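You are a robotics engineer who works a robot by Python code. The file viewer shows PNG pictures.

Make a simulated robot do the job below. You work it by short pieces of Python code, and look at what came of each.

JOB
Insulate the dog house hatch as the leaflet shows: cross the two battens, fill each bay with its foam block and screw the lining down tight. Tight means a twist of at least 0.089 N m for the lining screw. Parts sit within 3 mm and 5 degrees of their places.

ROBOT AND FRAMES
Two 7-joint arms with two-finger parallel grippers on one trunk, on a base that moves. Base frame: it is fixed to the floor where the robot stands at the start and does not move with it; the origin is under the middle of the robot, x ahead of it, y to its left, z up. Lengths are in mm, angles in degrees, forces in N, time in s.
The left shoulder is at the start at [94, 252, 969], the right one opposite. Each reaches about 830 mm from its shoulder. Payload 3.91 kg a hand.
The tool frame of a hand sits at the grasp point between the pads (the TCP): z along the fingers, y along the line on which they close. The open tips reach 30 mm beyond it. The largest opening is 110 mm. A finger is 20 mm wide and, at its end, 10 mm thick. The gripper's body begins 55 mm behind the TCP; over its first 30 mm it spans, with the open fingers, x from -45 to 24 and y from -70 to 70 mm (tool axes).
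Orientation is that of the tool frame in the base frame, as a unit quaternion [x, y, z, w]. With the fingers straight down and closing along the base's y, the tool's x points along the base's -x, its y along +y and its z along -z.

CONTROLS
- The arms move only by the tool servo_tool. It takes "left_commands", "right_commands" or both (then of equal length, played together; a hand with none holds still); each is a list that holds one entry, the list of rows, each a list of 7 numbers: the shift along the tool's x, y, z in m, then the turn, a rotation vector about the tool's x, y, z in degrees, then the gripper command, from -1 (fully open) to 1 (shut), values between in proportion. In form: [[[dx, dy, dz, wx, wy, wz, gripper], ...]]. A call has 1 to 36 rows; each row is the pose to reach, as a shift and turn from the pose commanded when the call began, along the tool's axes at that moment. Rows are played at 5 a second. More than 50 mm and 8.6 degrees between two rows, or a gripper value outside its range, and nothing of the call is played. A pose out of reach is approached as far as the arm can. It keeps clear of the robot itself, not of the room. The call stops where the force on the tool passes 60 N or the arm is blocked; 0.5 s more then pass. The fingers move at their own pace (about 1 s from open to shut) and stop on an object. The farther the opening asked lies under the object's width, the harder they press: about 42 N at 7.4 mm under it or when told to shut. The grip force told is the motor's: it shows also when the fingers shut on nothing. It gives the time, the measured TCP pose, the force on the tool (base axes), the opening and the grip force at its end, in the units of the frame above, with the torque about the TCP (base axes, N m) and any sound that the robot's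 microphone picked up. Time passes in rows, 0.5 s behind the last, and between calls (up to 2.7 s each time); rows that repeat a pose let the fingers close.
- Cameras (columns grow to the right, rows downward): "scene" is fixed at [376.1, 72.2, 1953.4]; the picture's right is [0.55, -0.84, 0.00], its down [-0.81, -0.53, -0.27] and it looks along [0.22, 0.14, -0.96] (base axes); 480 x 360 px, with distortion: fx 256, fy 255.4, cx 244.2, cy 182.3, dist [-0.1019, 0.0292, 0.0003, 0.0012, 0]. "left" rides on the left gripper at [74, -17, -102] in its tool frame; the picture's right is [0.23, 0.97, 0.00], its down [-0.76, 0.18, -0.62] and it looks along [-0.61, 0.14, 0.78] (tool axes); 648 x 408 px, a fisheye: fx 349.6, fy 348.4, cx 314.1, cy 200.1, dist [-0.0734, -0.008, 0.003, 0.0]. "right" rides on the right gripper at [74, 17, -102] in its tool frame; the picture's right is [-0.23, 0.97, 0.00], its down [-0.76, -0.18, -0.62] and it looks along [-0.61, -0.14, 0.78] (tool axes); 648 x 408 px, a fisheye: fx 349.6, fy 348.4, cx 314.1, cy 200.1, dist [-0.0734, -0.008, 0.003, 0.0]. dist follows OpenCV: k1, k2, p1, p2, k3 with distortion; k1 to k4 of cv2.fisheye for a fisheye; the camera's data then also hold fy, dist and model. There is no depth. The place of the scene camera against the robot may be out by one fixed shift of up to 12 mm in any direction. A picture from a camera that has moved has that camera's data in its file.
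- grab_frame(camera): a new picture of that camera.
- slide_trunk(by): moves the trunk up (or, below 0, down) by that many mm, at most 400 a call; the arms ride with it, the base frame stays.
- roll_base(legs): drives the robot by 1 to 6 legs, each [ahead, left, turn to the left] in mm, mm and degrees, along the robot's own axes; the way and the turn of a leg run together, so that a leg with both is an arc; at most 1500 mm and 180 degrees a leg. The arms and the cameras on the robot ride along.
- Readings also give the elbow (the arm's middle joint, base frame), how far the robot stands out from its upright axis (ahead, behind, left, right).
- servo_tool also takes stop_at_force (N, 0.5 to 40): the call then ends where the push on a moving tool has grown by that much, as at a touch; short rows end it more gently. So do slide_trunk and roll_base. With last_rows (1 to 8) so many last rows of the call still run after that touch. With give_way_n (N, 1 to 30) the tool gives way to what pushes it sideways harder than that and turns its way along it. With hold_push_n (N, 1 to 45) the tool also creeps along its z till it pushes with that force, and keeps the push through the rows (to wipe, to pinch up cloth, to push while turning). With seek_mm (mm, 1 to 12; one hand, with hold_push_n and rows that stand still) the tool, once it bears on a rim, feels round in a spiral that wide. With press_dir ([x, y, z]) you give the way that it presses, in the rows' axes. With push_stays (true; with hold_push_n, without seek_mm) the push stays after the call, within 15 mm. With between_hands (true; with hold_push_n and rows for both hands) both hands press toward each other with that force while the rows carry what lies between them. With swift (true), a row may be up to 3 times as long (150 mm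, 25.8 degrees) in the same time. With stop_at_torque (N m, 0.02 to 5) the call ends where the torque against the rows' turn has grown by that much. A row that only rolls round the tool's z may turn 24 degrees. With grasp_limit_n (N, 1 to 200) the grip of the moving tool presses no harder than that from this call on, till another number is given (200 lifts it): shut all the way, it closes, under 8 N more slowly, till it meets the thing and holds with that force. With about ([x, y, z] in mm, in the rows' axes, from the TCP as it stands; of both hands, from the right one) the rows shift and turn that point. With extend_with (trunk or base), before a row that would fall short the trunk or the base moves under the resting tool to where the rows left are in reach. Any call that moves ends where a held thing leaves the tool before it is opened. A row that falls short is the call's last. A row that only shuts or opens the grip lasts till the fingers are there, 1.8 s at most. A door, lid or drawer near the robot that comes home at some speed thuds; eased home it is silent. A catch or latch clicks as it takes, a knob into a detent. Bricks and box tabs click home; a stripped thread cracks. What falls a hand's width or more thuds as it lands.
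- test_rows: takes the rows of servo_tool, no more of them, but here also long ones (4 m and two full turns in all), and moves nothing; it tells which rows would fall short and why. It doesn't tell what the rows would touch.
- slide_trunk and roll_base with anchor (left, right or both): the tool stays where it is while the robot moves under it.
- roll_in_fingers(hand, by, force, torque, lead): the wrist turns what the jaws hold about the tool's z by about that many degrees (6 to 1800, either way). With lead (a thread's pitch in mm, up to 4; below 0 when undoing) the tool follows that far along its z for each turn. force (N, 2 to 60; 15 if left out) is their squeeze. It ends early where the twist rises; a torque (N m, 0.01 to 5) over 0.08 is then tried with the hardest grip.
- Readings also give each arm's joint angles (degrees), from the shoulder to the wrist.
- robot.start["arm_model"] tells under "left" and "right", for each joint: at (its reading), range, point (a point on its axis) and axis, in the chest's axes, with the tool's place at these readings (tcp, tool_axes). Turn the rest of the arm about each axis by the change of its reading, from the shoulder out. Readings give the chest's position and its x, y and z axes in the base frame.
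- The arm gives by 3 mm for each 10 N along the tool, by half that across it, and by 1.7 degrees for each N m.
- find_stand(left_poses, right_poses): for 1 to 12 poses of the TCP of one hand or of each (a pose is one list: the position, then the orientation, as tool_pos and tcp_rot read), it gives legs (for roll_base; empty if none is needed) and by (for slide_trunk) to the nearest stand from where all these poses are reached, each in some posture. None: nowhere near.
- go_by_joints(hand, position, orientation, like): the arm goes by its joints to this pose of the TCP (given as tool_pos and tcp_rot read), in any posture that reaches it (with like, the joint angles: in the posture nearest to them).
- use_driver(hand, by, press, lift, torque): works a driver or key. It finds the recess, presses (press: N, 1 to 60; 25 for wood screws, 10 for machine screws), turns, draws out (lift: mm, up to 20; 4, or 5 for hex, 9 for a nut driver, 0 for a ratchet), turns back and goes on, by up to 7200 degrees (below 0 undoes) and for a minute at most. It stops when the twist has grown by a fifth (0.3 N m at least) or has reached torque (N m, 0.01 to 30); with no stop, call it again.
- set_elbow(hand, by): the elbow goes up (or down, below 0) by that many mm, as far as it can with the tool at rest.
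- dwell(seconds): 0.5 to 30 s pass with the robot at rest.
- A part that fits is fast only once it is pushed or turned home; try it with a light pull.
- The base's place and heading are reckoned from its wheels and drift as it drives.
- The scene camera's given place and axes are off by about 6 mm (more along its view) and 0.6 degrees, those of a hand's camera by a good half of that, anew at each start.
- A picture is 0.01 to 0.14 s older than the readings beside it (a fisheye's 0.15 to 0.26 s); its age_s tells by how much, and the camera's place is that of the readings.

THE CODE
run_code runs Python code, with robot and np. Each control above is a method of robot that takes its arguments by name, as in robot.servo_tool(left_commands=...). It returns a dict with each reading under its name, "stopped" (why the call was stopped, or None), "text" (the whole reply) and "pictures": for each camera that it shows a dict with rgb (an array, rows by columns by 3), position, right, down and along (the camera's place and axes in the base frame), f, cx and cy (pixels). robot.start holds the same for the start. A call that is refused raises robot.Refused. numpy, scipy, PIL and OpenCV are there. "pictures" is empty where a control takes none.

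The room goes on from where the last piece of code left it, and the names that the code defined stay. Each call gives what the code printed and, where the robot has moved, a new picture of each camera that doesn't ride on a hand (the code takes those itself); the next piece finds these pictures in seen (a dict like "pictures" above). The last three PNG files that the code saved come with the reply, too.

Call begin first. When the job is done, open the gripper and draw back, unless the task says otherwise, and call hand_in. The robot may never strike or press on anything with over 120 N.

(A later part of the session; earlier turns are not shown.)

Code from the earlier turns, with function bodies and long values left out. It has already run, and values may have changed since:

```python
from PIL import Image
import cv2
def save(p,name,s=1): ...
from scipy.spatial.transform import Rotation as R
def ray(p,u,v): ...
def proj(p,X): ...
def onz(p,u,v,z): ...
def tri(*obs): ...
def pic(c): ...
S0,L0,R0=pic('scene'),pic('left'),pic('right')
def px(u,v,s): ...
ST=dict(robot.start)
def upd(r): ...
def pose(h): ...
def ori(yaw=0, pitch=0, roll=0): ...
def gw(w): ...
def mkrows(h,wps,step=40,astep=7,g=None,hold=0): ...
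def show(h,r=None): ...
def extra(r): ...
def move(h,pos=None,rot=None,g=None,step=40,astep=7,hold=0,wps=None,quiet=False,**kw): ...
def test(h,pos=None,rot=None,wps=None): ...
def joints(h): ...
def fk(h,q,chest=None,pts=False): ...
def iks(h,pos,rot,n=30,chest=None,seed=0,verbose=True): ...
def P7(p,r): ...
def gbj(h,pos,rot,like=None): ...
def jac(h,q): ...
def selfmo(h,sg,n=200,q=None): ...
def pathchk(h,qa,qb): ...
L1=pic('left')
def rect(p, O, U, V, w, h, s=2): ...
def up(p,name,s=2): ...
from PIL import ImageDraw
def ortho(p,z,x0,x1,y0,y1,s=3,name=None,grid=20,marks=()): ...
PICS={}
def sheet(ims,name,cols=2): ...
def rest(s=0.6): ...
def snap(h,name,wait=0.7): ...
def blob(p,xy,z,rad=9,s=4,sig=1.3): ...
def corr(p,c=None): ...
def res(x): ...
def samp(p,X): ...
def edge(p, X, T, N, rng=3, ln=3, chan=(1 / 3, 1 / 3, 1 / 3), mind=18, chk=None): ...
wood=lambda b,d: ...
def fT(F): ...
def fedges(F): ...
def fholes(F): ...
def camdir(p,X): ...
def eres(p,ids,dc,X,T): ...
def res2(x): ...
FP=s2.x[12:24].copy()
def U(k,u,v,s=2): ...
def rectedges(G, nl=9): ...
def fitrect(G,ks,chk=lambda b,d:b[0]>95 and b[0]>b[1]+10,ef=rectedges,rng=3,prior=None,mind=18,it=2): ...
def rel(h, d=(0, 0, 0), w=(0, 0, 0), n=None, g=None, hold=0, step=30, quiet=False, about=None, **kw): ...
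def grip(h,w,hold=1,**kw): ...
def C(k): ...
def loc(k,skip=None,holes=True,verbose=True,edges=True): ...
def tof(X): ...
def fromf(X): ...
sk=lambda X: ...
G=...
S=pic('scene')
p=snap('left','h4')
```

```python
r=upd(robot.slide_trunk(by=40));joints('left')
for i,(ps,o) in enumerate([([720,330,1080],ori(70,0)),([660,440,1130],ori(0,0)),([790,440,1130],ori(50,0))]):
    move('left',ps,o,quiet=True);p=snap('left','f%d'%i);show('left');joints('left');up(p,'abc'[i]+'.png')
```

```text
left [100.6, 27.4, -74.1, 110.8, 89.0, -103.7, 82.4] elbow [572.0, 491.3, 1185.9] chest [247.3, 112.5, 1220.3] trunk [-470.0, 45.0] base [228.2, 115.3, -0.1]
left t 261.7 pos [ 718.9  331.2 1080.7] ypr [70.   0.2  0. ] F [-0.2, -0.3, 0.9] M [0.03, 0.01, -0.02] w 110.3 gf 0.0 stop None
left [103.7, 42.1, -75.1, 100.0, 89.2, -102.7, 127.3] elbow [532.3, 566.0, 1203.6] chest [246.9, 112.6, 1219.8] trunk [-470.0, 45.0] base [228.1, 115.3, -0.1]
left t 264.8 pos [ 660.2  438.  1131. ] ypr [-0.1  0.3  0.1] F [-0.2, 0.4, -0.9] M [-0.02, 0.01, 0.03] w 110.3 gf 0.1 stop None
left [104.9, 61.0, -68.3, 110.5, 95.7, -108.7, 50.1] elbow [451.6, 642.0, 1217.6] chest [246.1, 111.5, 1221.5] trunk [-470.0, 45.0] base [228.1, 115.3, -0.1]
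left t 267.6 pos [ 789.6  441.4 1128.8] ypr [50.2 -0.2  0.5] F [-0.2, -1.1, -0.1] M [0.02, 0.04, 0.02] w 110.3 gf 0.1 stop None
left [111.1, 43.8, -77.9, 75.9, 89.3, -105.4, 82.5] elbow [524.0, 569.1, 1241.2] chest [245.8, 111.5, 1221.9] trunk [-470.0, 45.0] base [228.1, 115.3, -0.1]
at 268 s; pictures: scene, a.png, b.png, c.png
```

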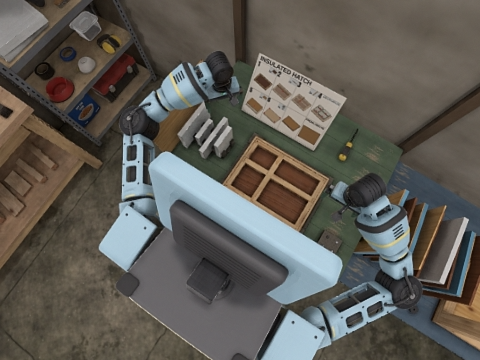

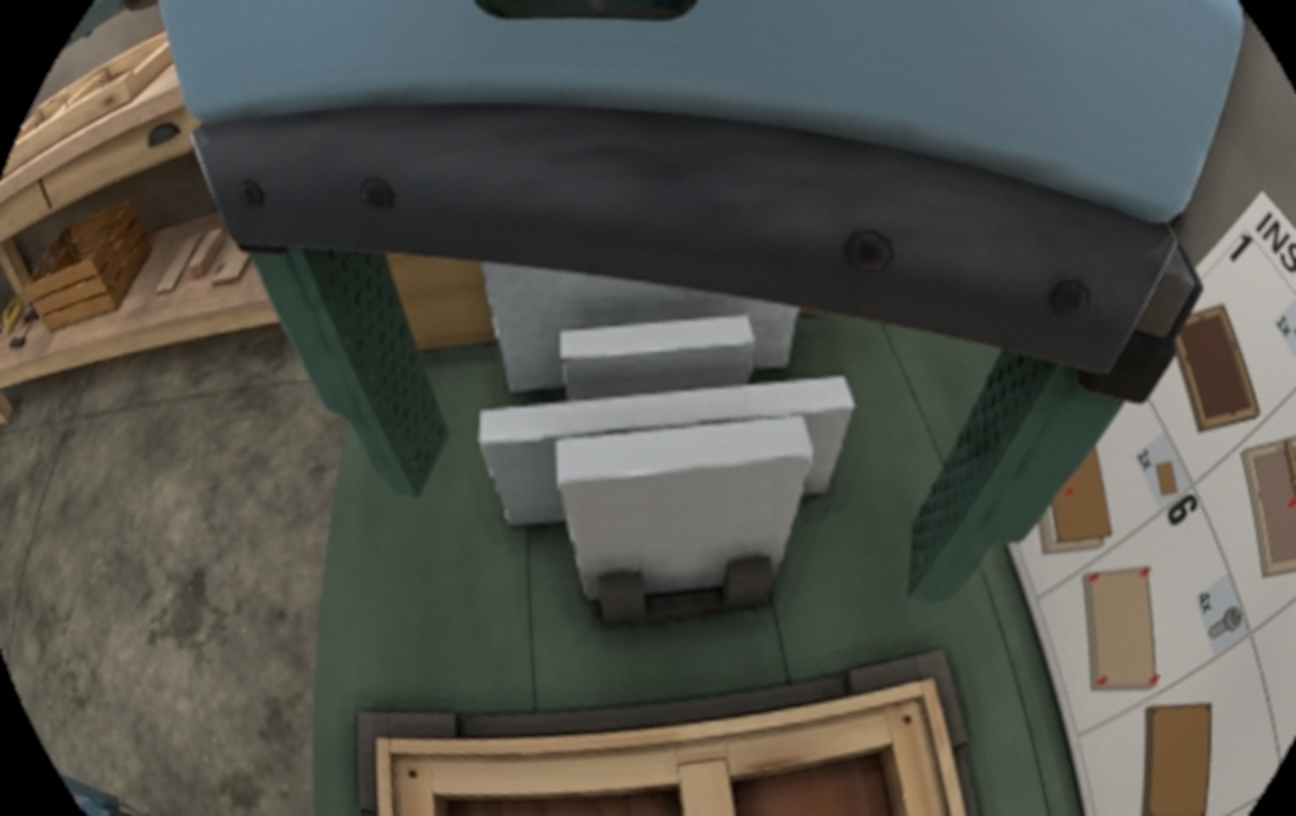

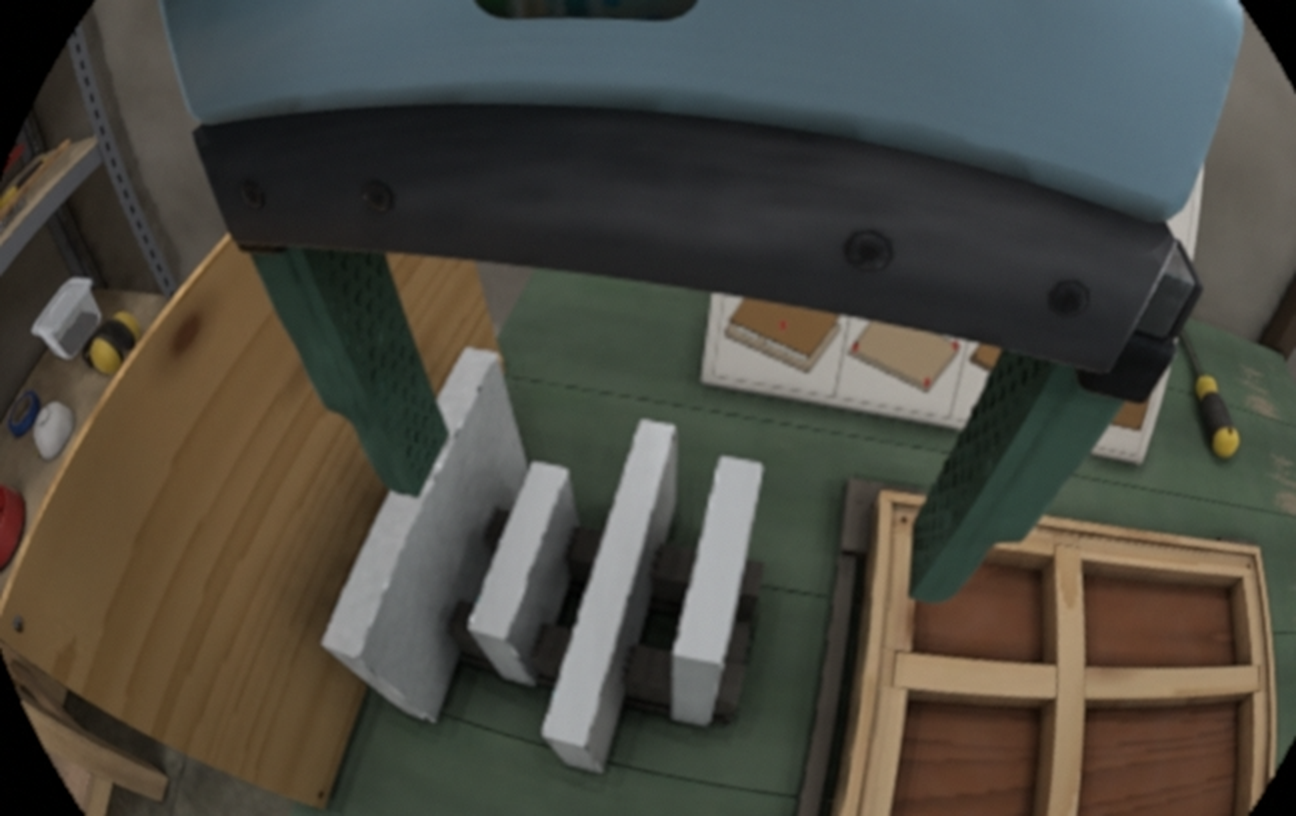

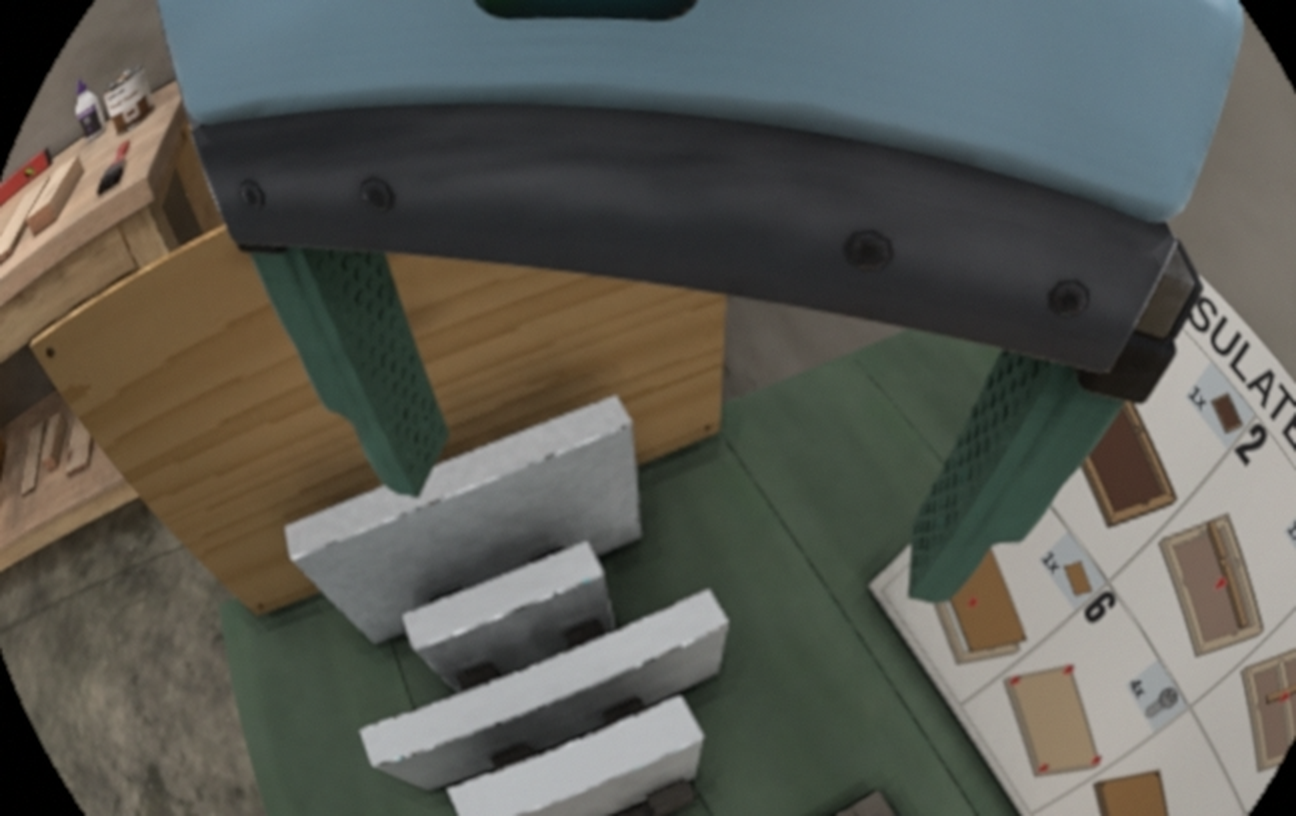

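```python
loc('f0',skip=sk);loc('f1',skip=sk)
print('A',tri(U('f0',557,481),U('f1',722,660)),tri(U('f0',810,456),U('f1',762,464),U('f2',703,737)))
print('B',tri(U('f0',480,412),U('f1',542,736),U('f2',360,731)),tri(U('f0',853,406),U('f1',676,426),U('f2',728,620)))
print('C',tri(U('f0',561,332),U('f1',469,628),U('f2',403,617)),tri(U('f0',752,342),U('f1',569,468),U('f2',603,568)))
print('D',tri(U('f1',323,644),U('f2',285,527)),tri(U('f1',499,353),U('f2',631,420)))
print('D bottom',tri(U('f0',511,392),U('f1',434,721),U('f2',376,643)))
print('A bottom',tri(U('f0',585,597),U('f1',709,723)))
print('lining hole top near',tri(U('f1',19,624),U('f2',50,352)),'bottom near',tri(U('f1',321,794),U('f2',261,607)))
print('corner',tri(U('f1',324,807),U('f2',254,619)))
PICS['L1']=dict(L1,hand='left')
print('hole far bottom',tri(U('f2',707,428),U('L1',212,545),U('h2',212,263)))
white=lambda b,d:b.min()>120 and abs(b[0]-b[2])<25
FO={}
for n,g in dict(A=[735,424,916,0,63,11],B=[735,478,891,0,100,11],C=[735,532,891,0,55,11],D=[735,586,931,0,100,11]).items(): FO[n]=g
```

```text
f0 fix [-0.49  0.58 -0.41 -0.02 -0.03 -0.06] n 10 2 med 0.08
f1 fix [ 0.09 -0.12 -0.74  0.11 -0.13  0.01] n 16 1 med 0.07
A (array([685.3, 418.9, 937.4]), [1.1, 1.1]) (array([795.2, 418.6, 936.8]), [1.1, 1.0, 0.4])
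B (array([638.7, 495.4, 895.7]), [0.3, 0.6, 0.9]) (array([841. , 474.7, 896.9]), [0.7, 0.3, 0.4])
C (array([684.5, 550.1, 896.6]), [0.5, 0.8, 1.2]) (array([796.1, 529.9, 896.5]), [1.7, 1.0, 1.6])
D (array([638.8, 605.9, 935.9]), [0.4, 0.4]) (array([840.7, 584.3, 937.8]), [0.5, 0.5])
D bottom (array([639.5, 585.2, 808.6]), [0.6, 0.5, 1.0])
A bottom (array([684.5, 417.9, 816.6]), [0.3, 0.3])
lining hole top near (array([ 557.2,  648.3, 1084. ]), [0.6, 0.6]) bottom near (array([557.2, 640. , 818. ]), [0.7, 0.7])
corner (array([549.1, 633.3, 818.6]), [1.9, 1.9])
hole far bottom (array([921.4, 638.5, 821.3]), [0.4, 1.1, 1.2])
at 268 s; pictures: none, as the robot has not moved
```

```python
for i,(ps,o) in enumerate([([680,470,1060],ori(0,0)),([740,340,1000],ori(80,0))]):
    move('left',ps,o,quiet=True);p=snap('left','f%d'%(i+3));show('left');joints('left');up(p,'ab'[i]+'.png');loc('f%d'%(i+3),skip=sk)
for n,g in dict(A=[740.2,429,937,0,55.5,10.7],B=[740,485,896.5,0,100.7,10.7],C=[740.2,540,896.5,0,55.5,10.7],D=[740,595,937,0,100.7,10.7]).items():
    FO[n]=fitrect(g,['f0','f1','f2','f3','f4'],chk=lambda b,d:b.min()>110 and abs(b[0]-b[2])<25,rng=2.5,mind=15)
Image.fromarray(rect(C('f4'),[660,418.4,960],[1,0,0],[0,0,-1],160,170,6)).save('c.png')
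```

```text
left t 270.2 pos [ 681.8  470.2 1059.8] ypr [ 0.2  0.3 -0.1] F [-0.8, -0.4, 0.2] M [-0.01, -0.03, 0.03] w 110.3 gf 0.0 stop None
left [102.8, 64.6, -78.2, 107.0, 90.3, -97.7, 42.4] elbow [433.1, 652.1, 1208.4] chest [246.3, 111.5, 1221.1] trunk [-470.0, 45.0] base [228.1, 115.3, -0.1]
f3 fix [-0.49 -0.17 -0.25  0.08 -0.01 -0.04] n 13 0 med 0.09
left t 273.7 pos [738.7 337.9 999.3] ypr [79.7 -0.3  0.2] F [0.9, -0.2, -0.4] M [-0.01, 0.03, -0.03] w 110.3 gf 0.1 stop None
left [98.0, 42.1, -81.4, 95.5, 83.8, -93.1, 132.4] elbow [528.6, 565.1, 1175.0] chest [245.9, 111.5, 1221.7] trunk [-470.0, 45.0] base [228.1, 115.3, -0.1]
f4 fix [-0.12  0.54  0.15 -0.05 -0.01 -0.01] n 10 2 med 0.06
fit [740.37 429.47 937.48   0.42  55.93  11.35] n {'f0': 24, 'f1': 24, 'f2': 18, 'f3': 24, 'f4': 14} med 0.42000000000000004
fit [740.11 484.68 897.75   0.19 101.07  11.2 ] n {'f0': 24, 'f1': 24, 'f2': 24, 'f3': 24, 'f4': 12} med 0.32400000000000007
fit [740.17 539.53 896.87   0.11  56.14  11.52] n {'f0': 24, 'f1': 24, 'f2': 24, 'f3': 24} med 0.288
fit [740.13 595.22 936.17   0.2  101.93  11.45] n {'f1': 21, 'f2': 23, 'f3': 20} med 0.404
at 274 s; pictures: scene, a.png, b.png, c.png
```

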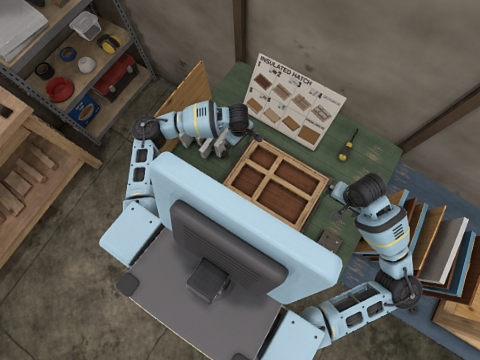

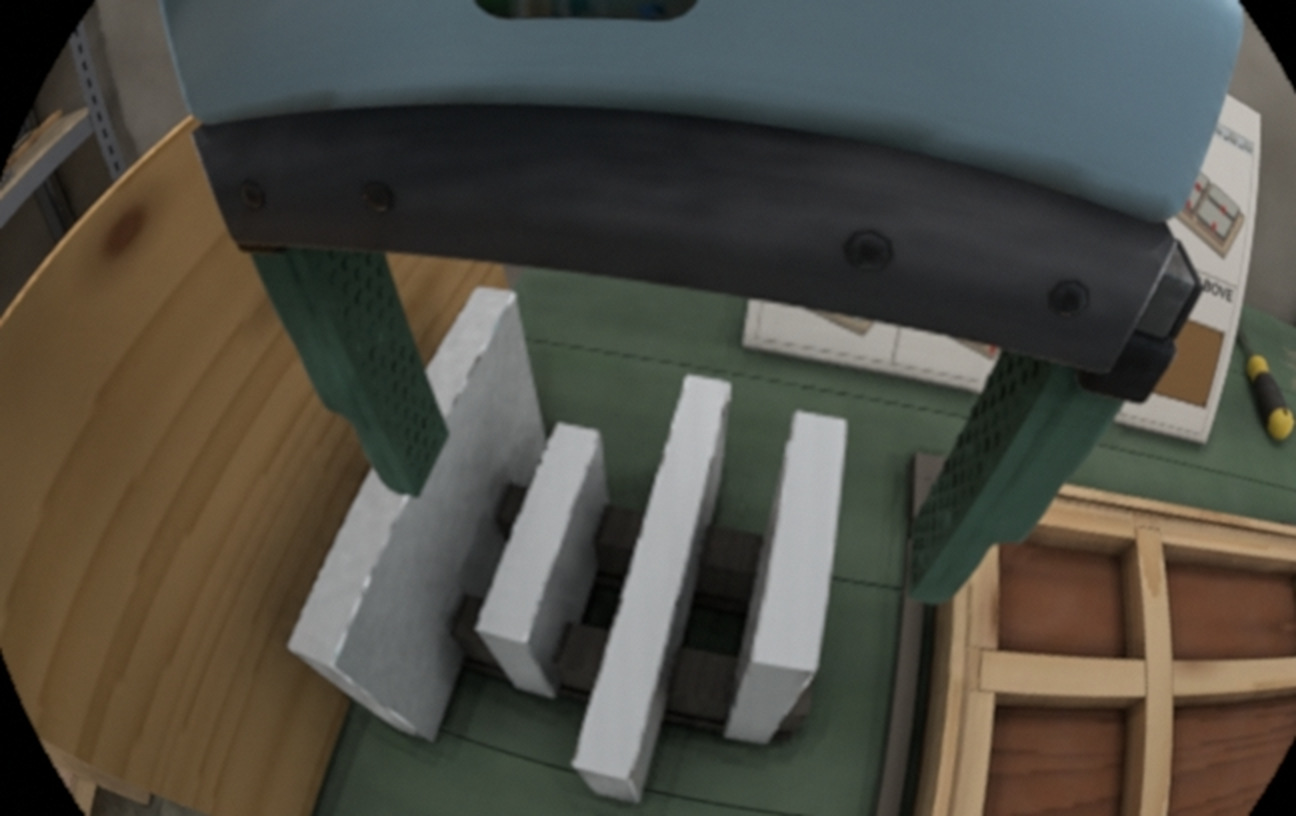

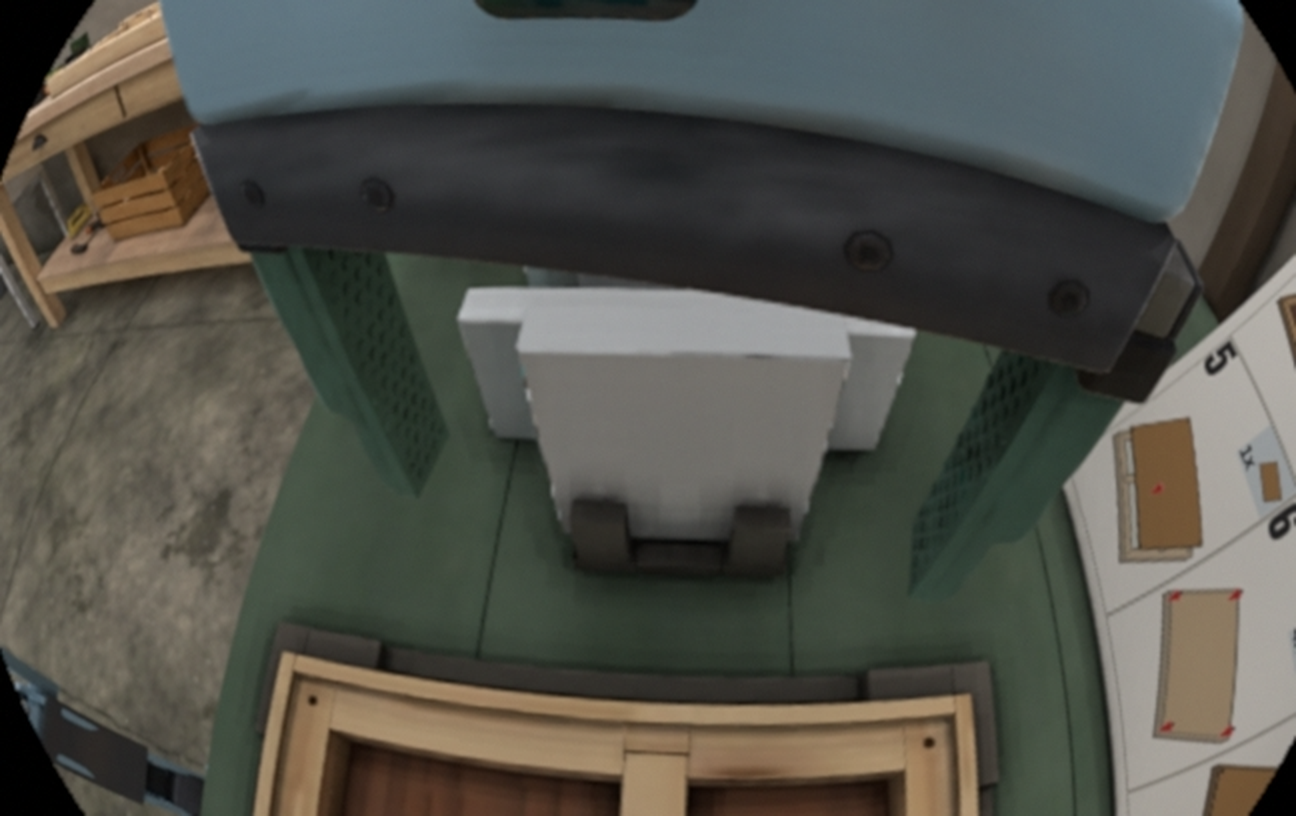

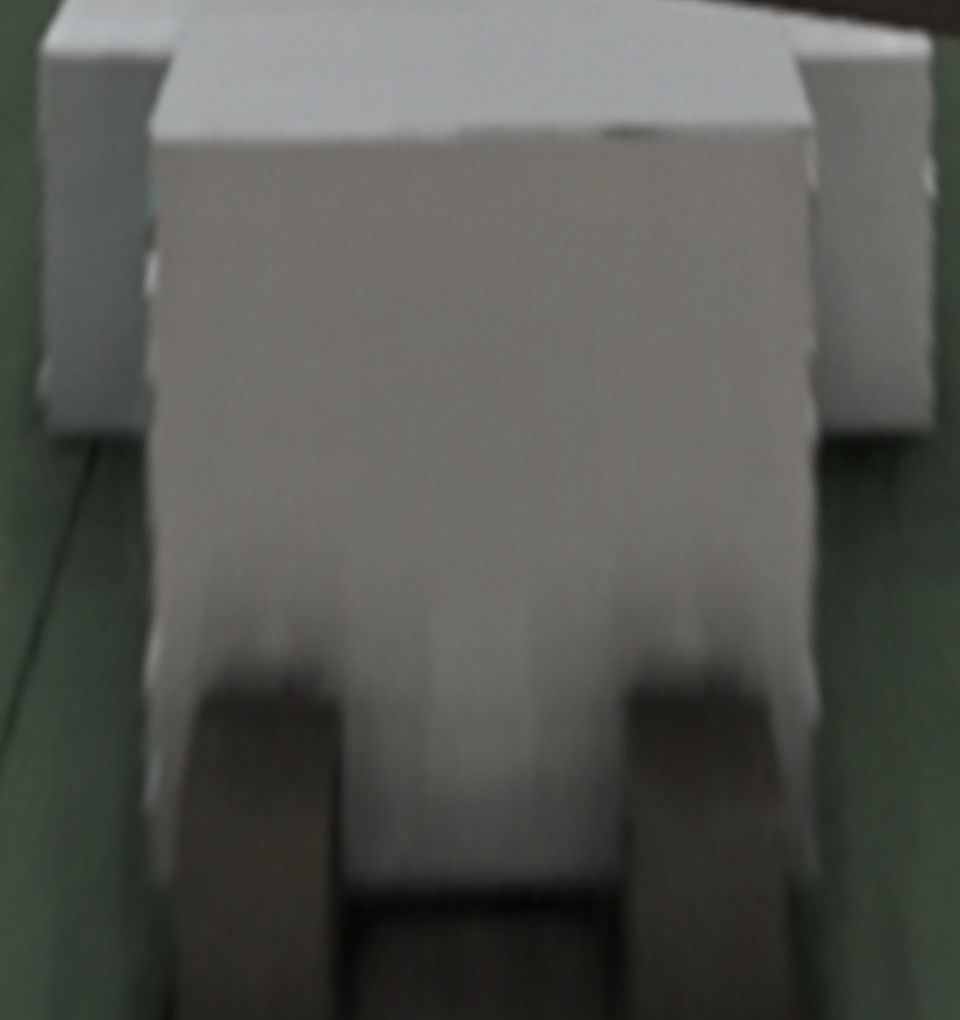

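```python
p=C('f3');tp,tr=PICS['f3']['tp'],PICS['f3']['tr']
def toolpt(k,u,v,axis,val):
    q,uu,vv=U(k,u,v);o,d=ray(q,uu,vv);tp,tr=PICS[k]['tp'],PICS[k]['tr'];o=tr.inv().apply(o-tp);d=tr.inv().apply(d)
    return o+d*(val-o[axis])/d[axis]
print('housing',toolpt('f3',240,245,2,-55),toolpt('f3',1112,370,2,-55),toolpt('f3',197,127,0,24),toolpt('f3',1172,225,0,24))
print('blue',toolpt('f3',165,0,0,24),toolpt('f3',1243,10,0,24))
print('finger',[toolpt('g0',u,v,0,10).round(1) for u,v in[(588,584),(545,589),(525,528),(497,526),(435,355),(805,540),(833,533),(862,462),(893,447),(947,290)]])
def tilt(theta,az,cam):
    # tool z points along azimuth az, theta below the horizontal; tool y in the vertical plane; cam=+1: camera to the left of the pointing direction
    z=np.array([np.cos(np.radians(theta))*np.cos(np.radians(az)),np.cos(np.radians(theta))*np.sin(np.radians(az)),-np.sin(np.radians(theta))])
    x=cam*np.array([-np.sin(np.radians(az)),np.cos(np.radians(az)),0]);return R.from_matrix(np.array([x,np.cross(z,x),z]).T)
cp,ca=np.array(ST['chest position']),np.array(ST['chest axes']).T
for dx in(0,-100):
  for cam in(1,-1):
    print(dx,cam);iks('left',np.array([604,245,894]),tilt(35,0,cam),8,chest=(cp+[dx,0,0],ca))
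test('left',wps=[([700,300,1080],ori(0,0)),([680,245,1050],ori(-90,0)),([604,245,920],tilt(35,0,1)),([604,245,894],tilt(35,0,1))])
```

```text
housing [ 23.34  53.7  -55.  ] [ 21.98 -56.77 -55.  ] [ 24.    52.43 -75.43] [ 24.   -53.63 -76.13]
blue [ 24.    51.94 -94.84] [  24.    -53.76 -100.19]
finger [array([10. , 22.7, 25.5]), array([10. , 31.4, 24.3]), array([10. , 30.9, -0.5]), array([10. , 35.4, -2.7]), array([ 10. ,  35.1, -43.9]), array([ 10. , -23.8,  26.4]), array([ 10. , -30.3,  26.3]), array([ 10. , -30.7,  -0.1]), array([ 10. , -36.6,  -2.8]), array([ 10. , -35.8, -41.3])]
0 1
10 [  2.   7. -30. 134. 152.  68. 119.] elbow [201. 390. 889.]
10 [  8.  16. -37. 134. -28. -74. -51.] elbow [235. 439. 892.]
0 -1
10 [  92.   31. -125.  134.   -0.  -98. -150.] elbow [ 549.  512. 1121.]
10 [  7.  15. -37. 134. 152.  73. -51.] elbow [232. 435. 891.]
10 [  9.  18. -39. 134. -28. -75. 132.] elbow [243. 448. 893.]
-100 1
24 [ 28.  19. -39. 120. -16. -74. -45.] elbow [245. 456. 905.]
4 [ 17.   3. -24. 120. 160.  68. 114.] elbow [192. 367. 883.]
-100 -1
24 [ 25.  16. -35. 120. -17. -73. 130.] elbow [231. 436. 896.]
20 [ 100.   30. -125.  120.    8.  -80. -152.] elbow [ 461.  509. 1163.]
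3 [ 19.   7. -28. 120. 161.  70. -60.] elbow [204. 392. 885.]
0 [ 118.   13. -147.  120. -164.   75.   54.] elbow [ 492.  421. 1253.]
every row is in reach
at 274 s; pictures: scene
```

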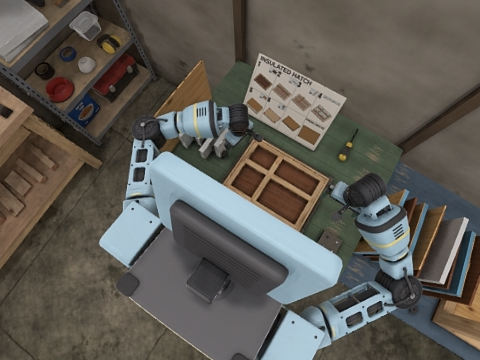

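```python
LIN=dict(x=(547,931),y=644,z=(808,1094))
def clr(h='left'):
    P=fk(h,np.array(ST[h+'_joint angles']),pts=True);out=[]
    for a,b in[(P[1],P[3]),(P[3],P[5]),(P[5],P[7])]:
        Q=a+(b-a)*np.linspace(0,1,30)[:,None]
        N=np.c_[np.clip(Q[:,0],*LIN['x']),np.full(30,LIN['y']),np.clip(Q[:,2],*LIN['z'])]
        out.append(round(np.linalg.norm(Q-N,axis=1).min()))
    print('   clearance to lining (upper,fore,hand)',out,'elbow',P[3].round(0),'q',ST[h+'_joint angles'])
    return out
move('left',[740.3,429.4,1040],ori(0.3,0),g=gw(50));clr()
move('left',[740.3,429.4,985],ori(0.3,0),step=15);clr()
p=snap('left','a0');up(p,'a.png');show('left')
fitrect(FO['A'],['a0'],chk=lambda b,d:b.min()>90 and abs(b[0]-b[2])<25,rng=2.5,mind=15,prior=[20,20,.01,20,.01,.01])
```

```text
left t 276.6 pos [ 739.8  429.3 1040.7] ypr [ 0.2 -0.1  0.3] F [1.0, 0.7, 0.6] M [0.0, 0.02, -0.03] w 50.3 gf 0.1 stop None
   > left joints allow a turn about the tool's z of: [210.0, -130.0]
   clearance to lining (upper,fore,hand) [123, 122, 213] elbow [ 491.  610. 1198.] q [101.9, 52.4, -79.5, 94.4, 86.9, -96.6, 41.7]
left t 277.9 pos [740.2 429.8 984. ] ypr [ 0.3  0.2 -0.2] F [0.8, 0.3, 0.1] M [-0.02, 0.0, 0.0] w 50.3 gf 0.1 stop None
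   > left joints allow a turn about the tool's z of: [210.0, -130.0]
   clearance to lining (upper,fore,hand) [108, 104, 213] elbow [ 488.  611. 1178.] q [97.3, 52.7, -82.4, 94.4, 83.8, -89.6, 41.6]
left t 278.6 pos [740.1 429.9 984. ] ypr [ 0.3  0.2 -0.2] F [-0.8, -0.4, -0.4] M [-0.01, -0.01, 0.0] w 50.3 gf 0.1 stop None
fit [741.17 429.67 937.48  -0.04  55.93  11.36] n {'a0': 19} med 0.16000000000000003
at 279 s; pictures: scene, a.png
```

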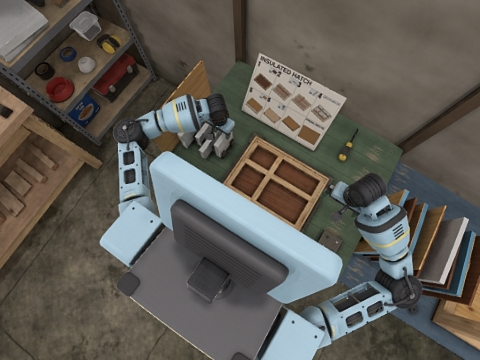

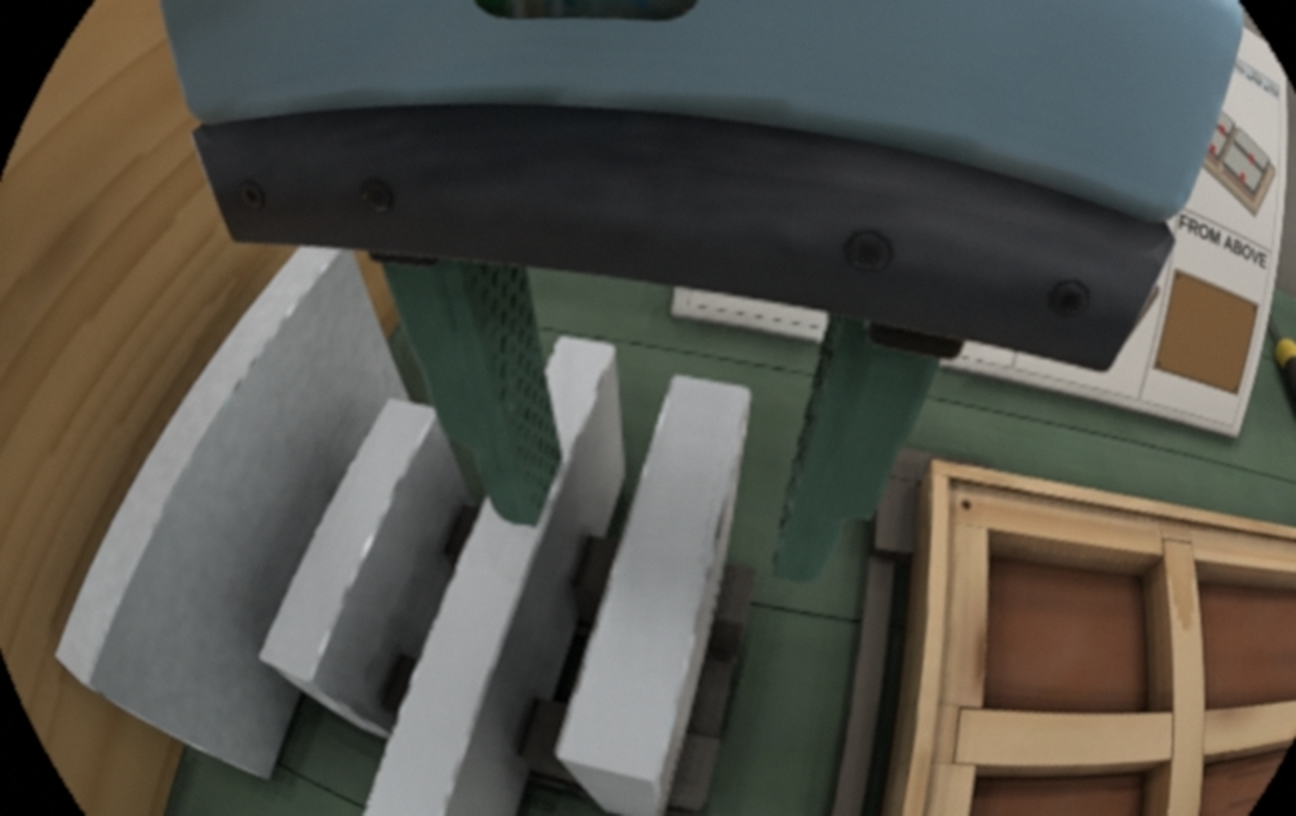

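```python
rel('left',(0.5,-0.3,-35),n=6,stop_at_force=4);clr()
grip('left',0,hold=3,grasp_limit_n=15)
p=snap('left','a1');show('left')
rel('left',(0,0,60),n=6,stop_at_force=6);clr()
p=snap('left','a2');up(p,'a.png');show('left');print(ST['left_mean force'])
```

```text
left t 280.4 pos [739.8 430.1 950.6] ypr [ 0.3  0.2 -0.2] F [-0.6, 0.4, 0.4] M [0.02, 0.02, -0.01] w 50.3 gf 0.0 stop None
   clearance to lining (upper,fore,hand) [98, 92, 214] elbow [ 488.  609. 1163.] q [93.8, 52.1, -83.2, 93.2, 81.4, -86.1, 41.3]
left t 283.1 pos [739.9 430.1 950.5] ypr [ 0.3  0.2 -0.2] F [0.3, -0.1, -0.3] M [-0.02, 0.01, -0.01] w 22.1 gf 12.4 stop None
   > left_mean force: [0.02, -0.07, -0.09]
   > right_mean force: [-0.01, -0.21, -0.15]
left t 283.8 pos [739.9 430.1 950.5] ypr [ 0.3  0.2 -0.2] F [-0.5, -0.1, 0.4] M [-0.02, -0.02, 0.0] w 22.1 gf 12.3 stop None
left t 286.7 pos [ 740.7  430.1 1010.6] ypr [ 0.3  0.2 -0.2] F [-0.1, 0.9, -0.8] M [0.0, 0.02, 0.03] w 22.1 gf 12.2 stop None
   clearance to lining (upper,fore,hand) [115, 113, 214] elbow [ 490.  611. 1188.] q [99.7, 52.6, -81.5, 94.4, 85.4, -92.3, 41.7]
left t 287.4 pos [ 740.7  430.5 1011. ] ypr [ 0.3  0.2 -0.2] F [0.7, 0.9, -0.8] M [-0.02, -0.01, 0.02] w 22.1 gf 12.4 stop None
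[0.03, 0.27, -0.14]
at 287 s; pictures: scene, a.png
```

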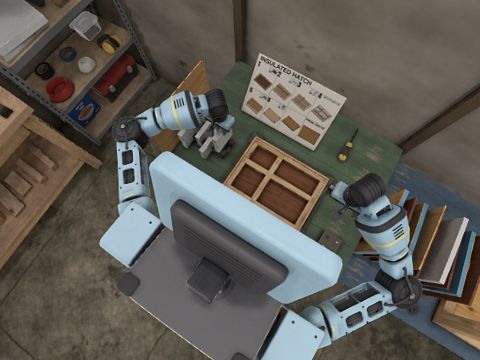

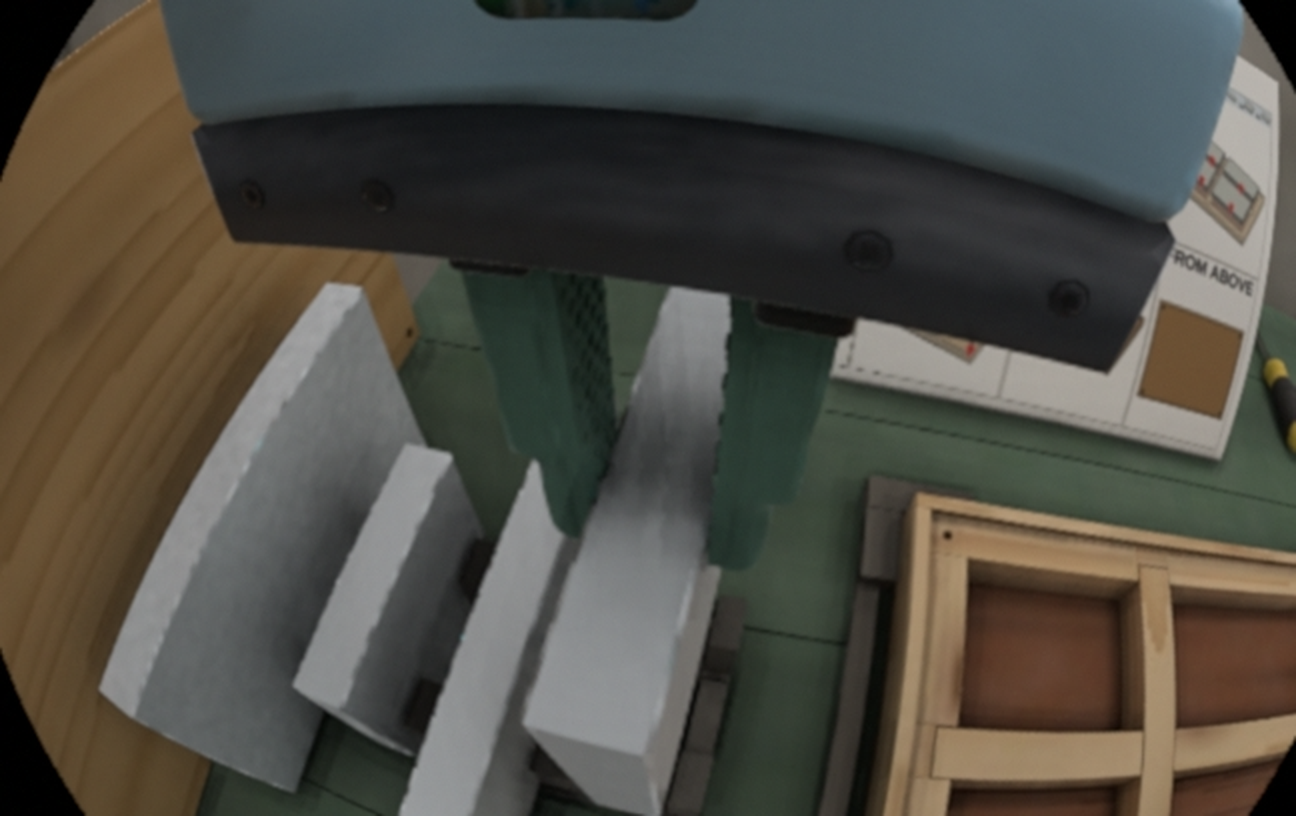

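```python
def at(pt_tool,X,rot): return np.array(X,float)-rot.apply(pt_tool)
EA=np.array([-0.5,-11,139.5])
move('left',[720,290,1040],ori(0,0),step=25,quiet=True);clr()
move('left',[690,245,1030],ori(-89.8,0),astep=5,quiet=True);clr()
for th,z in[(70,40),(50,30),(35,20)]:
    ro=tilt(th,0.22,1);move('left',at(EA,fromf([-6,113.5,z]),ro),ro,astep=4,step=20);clr()
move('right',[690,90,1000],ori(80,0),quiet=True);joints('right')
p=snap('right','a3');up(p,'a.png');p=snap('left','a4',0);up(p,'b.png')
```

```text
clearance to lining (upper,fore,hand) [142, 142, 353] elbow [ 548.  543. 1194.] q [102.0, 37.2, -80.7, 98.9, 87.0, -97.1, 61.1]
   clearance to lining (upper,fore,hand) [158, 158, 400] elbow [ 561.  522. 1196.] q [103.0, 33.2, -83.2, 104.2, 87.1, -95.2, -19.0]
left t 294.5 pos [ 672.5  245.3 1005.9] ypr [-90.1   0.3  19.7] F [0.2, -0.3, 0.0] M [0.02, -0.01, 0.01] w 22.1 gf 11.9 stop None
   > left joints allow a turn about the tool's z of: [170.0, -190.0]
   clearance to lining (upper,fore,hand) [131, 131, 397] elbow [ 544.  549. 1185.] q [101.1, 38.6, -88.5, 122.1, 65.0, -87.8, -6.5]
left t 296.2 pos [630.4 245.  974. ] ypr [-89.7  -0.2  40.4] F [0.5, 0.0, -0.7] M [0.01, -0.02, -0.02] w 22.1 gf 12.4 stop None
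   > left joints allow a turn about the tool's z of: [230.0, -250.0]
   clearance to lining (upper,fore,hand) [108, 108, 398] elbow [ 537.  550. 1148.] q [94.5, 38.8, -98.8, 138.2, 31.2, -94.6, 10.6]
left t 297.4 pos [600.6 244.2 938.6] ypr [-89.6   0.4  54.9] F [0.7, -1.5, -0.2] M [0.01, 0.02, 0.07] w 22.1 gf 12.3 stop None
   > left joints allow a turn about the tool's z of: [230.0, -240.0]
   clearance to lining (upper,fore,hand) [111, 111, 400] elbow [ 530.  535. 1103.] q [86.6, 35.6, -112.4, 140.6, 1.1, -102.6, 18.8]
right [99.2, 15.8, -84.0, 93.0, 82.7, -94.5, -3.5] elbow [589.4, -205.2, 1173.1] chest [247.2, 111.9, 1220.0] trunk [-470.0, 45.0] base [228.1, 115.3, -0.1]
at 301 s; pictures: scene, a.png, b.png
```

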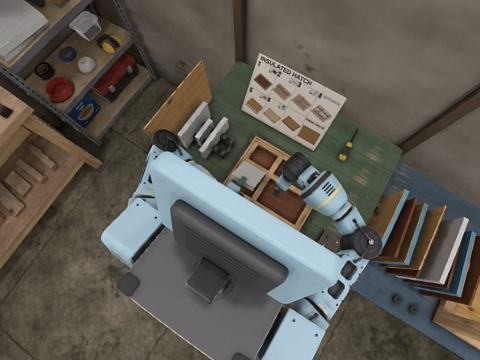

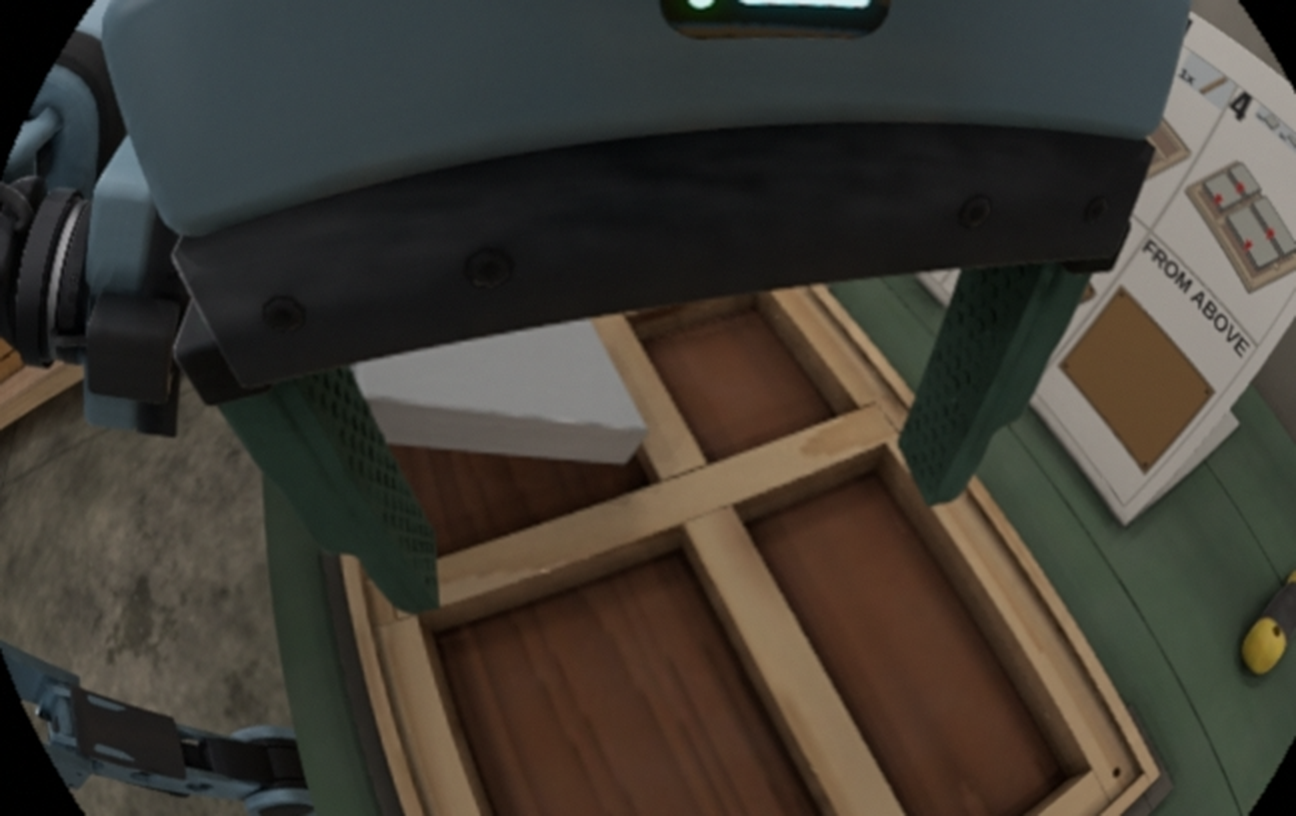

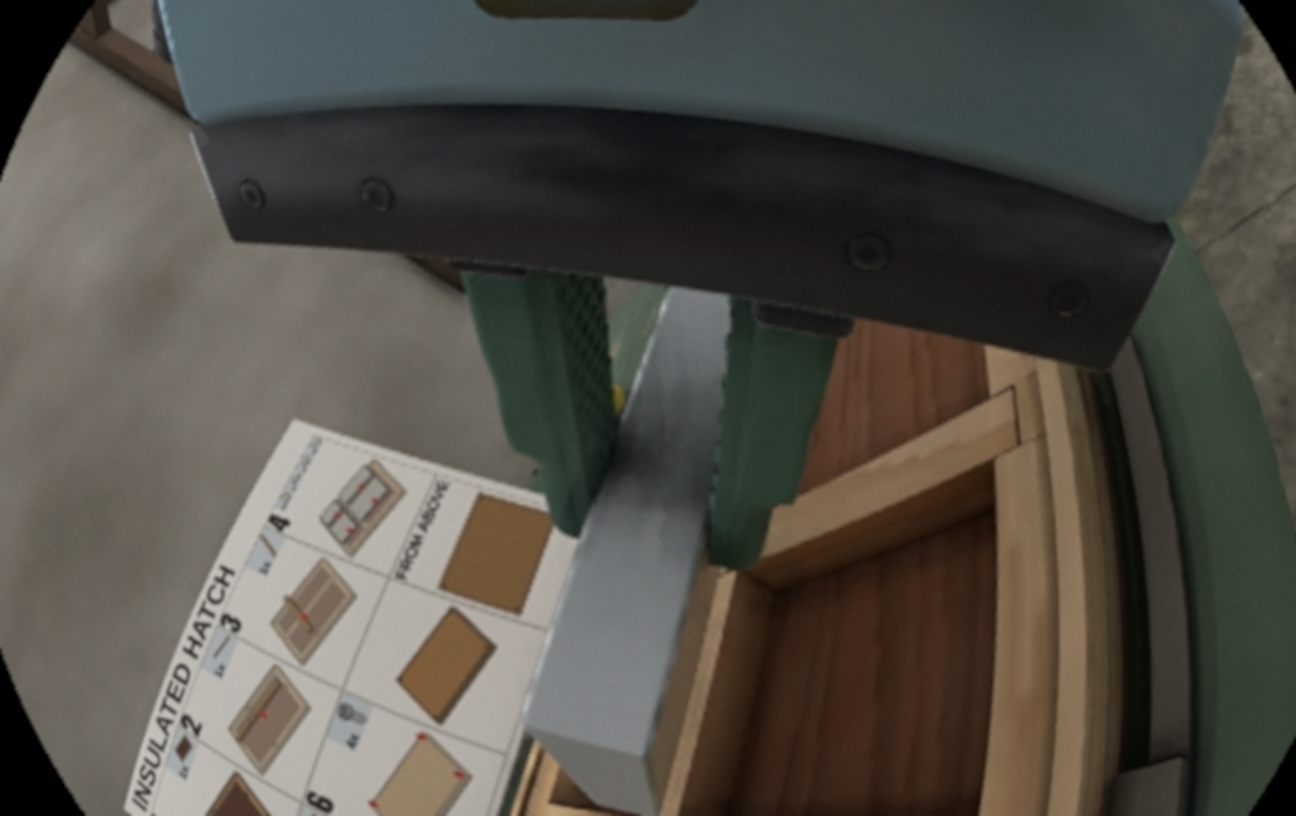

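```python
rel('left',(0,0,-14),n=3)
move('right',[740,170,1000],ori(100,0),quiet=True);joints('right')
p=snap('right','a3');up(p,'a.png');loc('a3',skip=lambda X:sk(X) or (tof(X)[1]>40 and tof(X)[0]<40))
move('right',[750,190,990],ori(150,0),quiet=True);joints('right')
p=snap('right','a5');up(p,'b.png');loc('a5',skip=lambda X:sk(X) or (tof(X)[1]>40 and tof(X)[0]<40));show('left')
def face_edges(R0,a,b,nl=7):
    def ef(G):
        r=R.from_rotvec(np.radians(G[3:6]))*R0;E=[];aa,bb=a+G[6],b+G[7]
        for sg in(1,-1):
            for x in np.linspace(-aa+7,aa-7,nl): E.append(([x,sg*bb,0],[1,0,0],[0,sg,0],4))
            for y in np.linspace(-bb+7,bb-7,nl): E.append(([sg*aa,y,0],[0,1,0],[sg,0,0],4))
        X=np.array([e[0] for e in E],float);T=np.array([e[1] for e in E],float);N=np.array([e[2] for e in E],float)
        return G[:3]+r.apply(X),r.apply(T),r.apply(N),[e[3] for e in E]
    return ef
def draw(k,pts,name,s=2,segs=()):
    I=Image.fromarray(PICS[k]['rgb']).rotate(180).resize((648*s,408*s),Image.LANCZOS);d=ImageDraw.Draw(I)
    for X in pts:
        u,v=proj(C(k),X);u=(647-u+.5)*s-.5;v=(407-v+.5)*s-.5;d.ellipse([u-1.5,v-1.5,u+1.5,v+1.5],fill=(255,0,0))
    I.save(name)
tp,tr=pose('left');Rf=R.from_euler('z',.22,degrees=True)*R.from_euler('y',35,degrees=True)
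ef=face_edges(Rf,63,55.5);foam=lambda b,d:b.min()>90 and abs(b[0]-b[2])<25
G=fitrect(np.r_[tp+tr.apply([-.5,11,76.5]),0,0,0,0,0],['a3','a5'],ef=ef,chk=foam,prior=[3,3,3,1,1,1,.5,.5],mind=12)
r_=R.from_rotvec(np.radians(G[3:6]))*Rf
for sy in(1,-1): print('far top',tof(G[:3]+r_.apply([63+G[6],sy*(55.5+G[7]),0])),'near top',tof(G[:3]+r_.apply([-63-G[6],sy*(55.5+G[7]),0])))
draw('a5',ef(G)[0],'b.png')
```

```text
left t 301.8 pos [600.3 245.  924.4] ypr [-89.6   0.3  54.8] F [-0.1, 0.0, 0.1] M [-0.02, -0.01, 0.01] w 22.1 gf 12.5 stop None
right [101.6, -1.3, -85.2, 66.6, 83.0, -92.2, -32.3] elbow [595.6, -104.1, 1184.7] chest [247.0, 111.5, 1218.9] trunk [-470.0, 45.0] base [228.1, 115.3, -0.1]
a3 fix [-0.96 -0.03 -0.15  0.02 -0.09  0.04] n 8 1 med 0.11
right [101.9, -6.1, -86.9, 58.9, 83.5, -90.6, -85.1] elbow [592.4, -74.7, 1184.9] chest [246.5, 111.2, 1219.9] trunk [-470.0, 45.0] base [228.1, 115.3, -0.1]
a5 fix [-0.2  -0.85 -0.75  0.07  0.    0.01] n 14 2 med 0.07
left t 306.2 pos [600.2 245.  924.6] ypr [-89.6   0.3  54.8] F [-0.7, 0.1, -0.1] M [0.01, 0.0, -0.02] w 22.1 gf 12.9 stop None
fit [667.35 246.06 890.62  -0.15   0.07   0.29   0.52   0.17] n {'a3': 18, 'a5': 16} med 0.09200000000000001
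far top [  3.09 170.99  23.93] near top [-100.89  170.64   96.92]
far top [ 3.66 59.65 24.21] near top [-100.32   59.31   97.21]
at 306 s; pictures: scene, a.png, b.png
```

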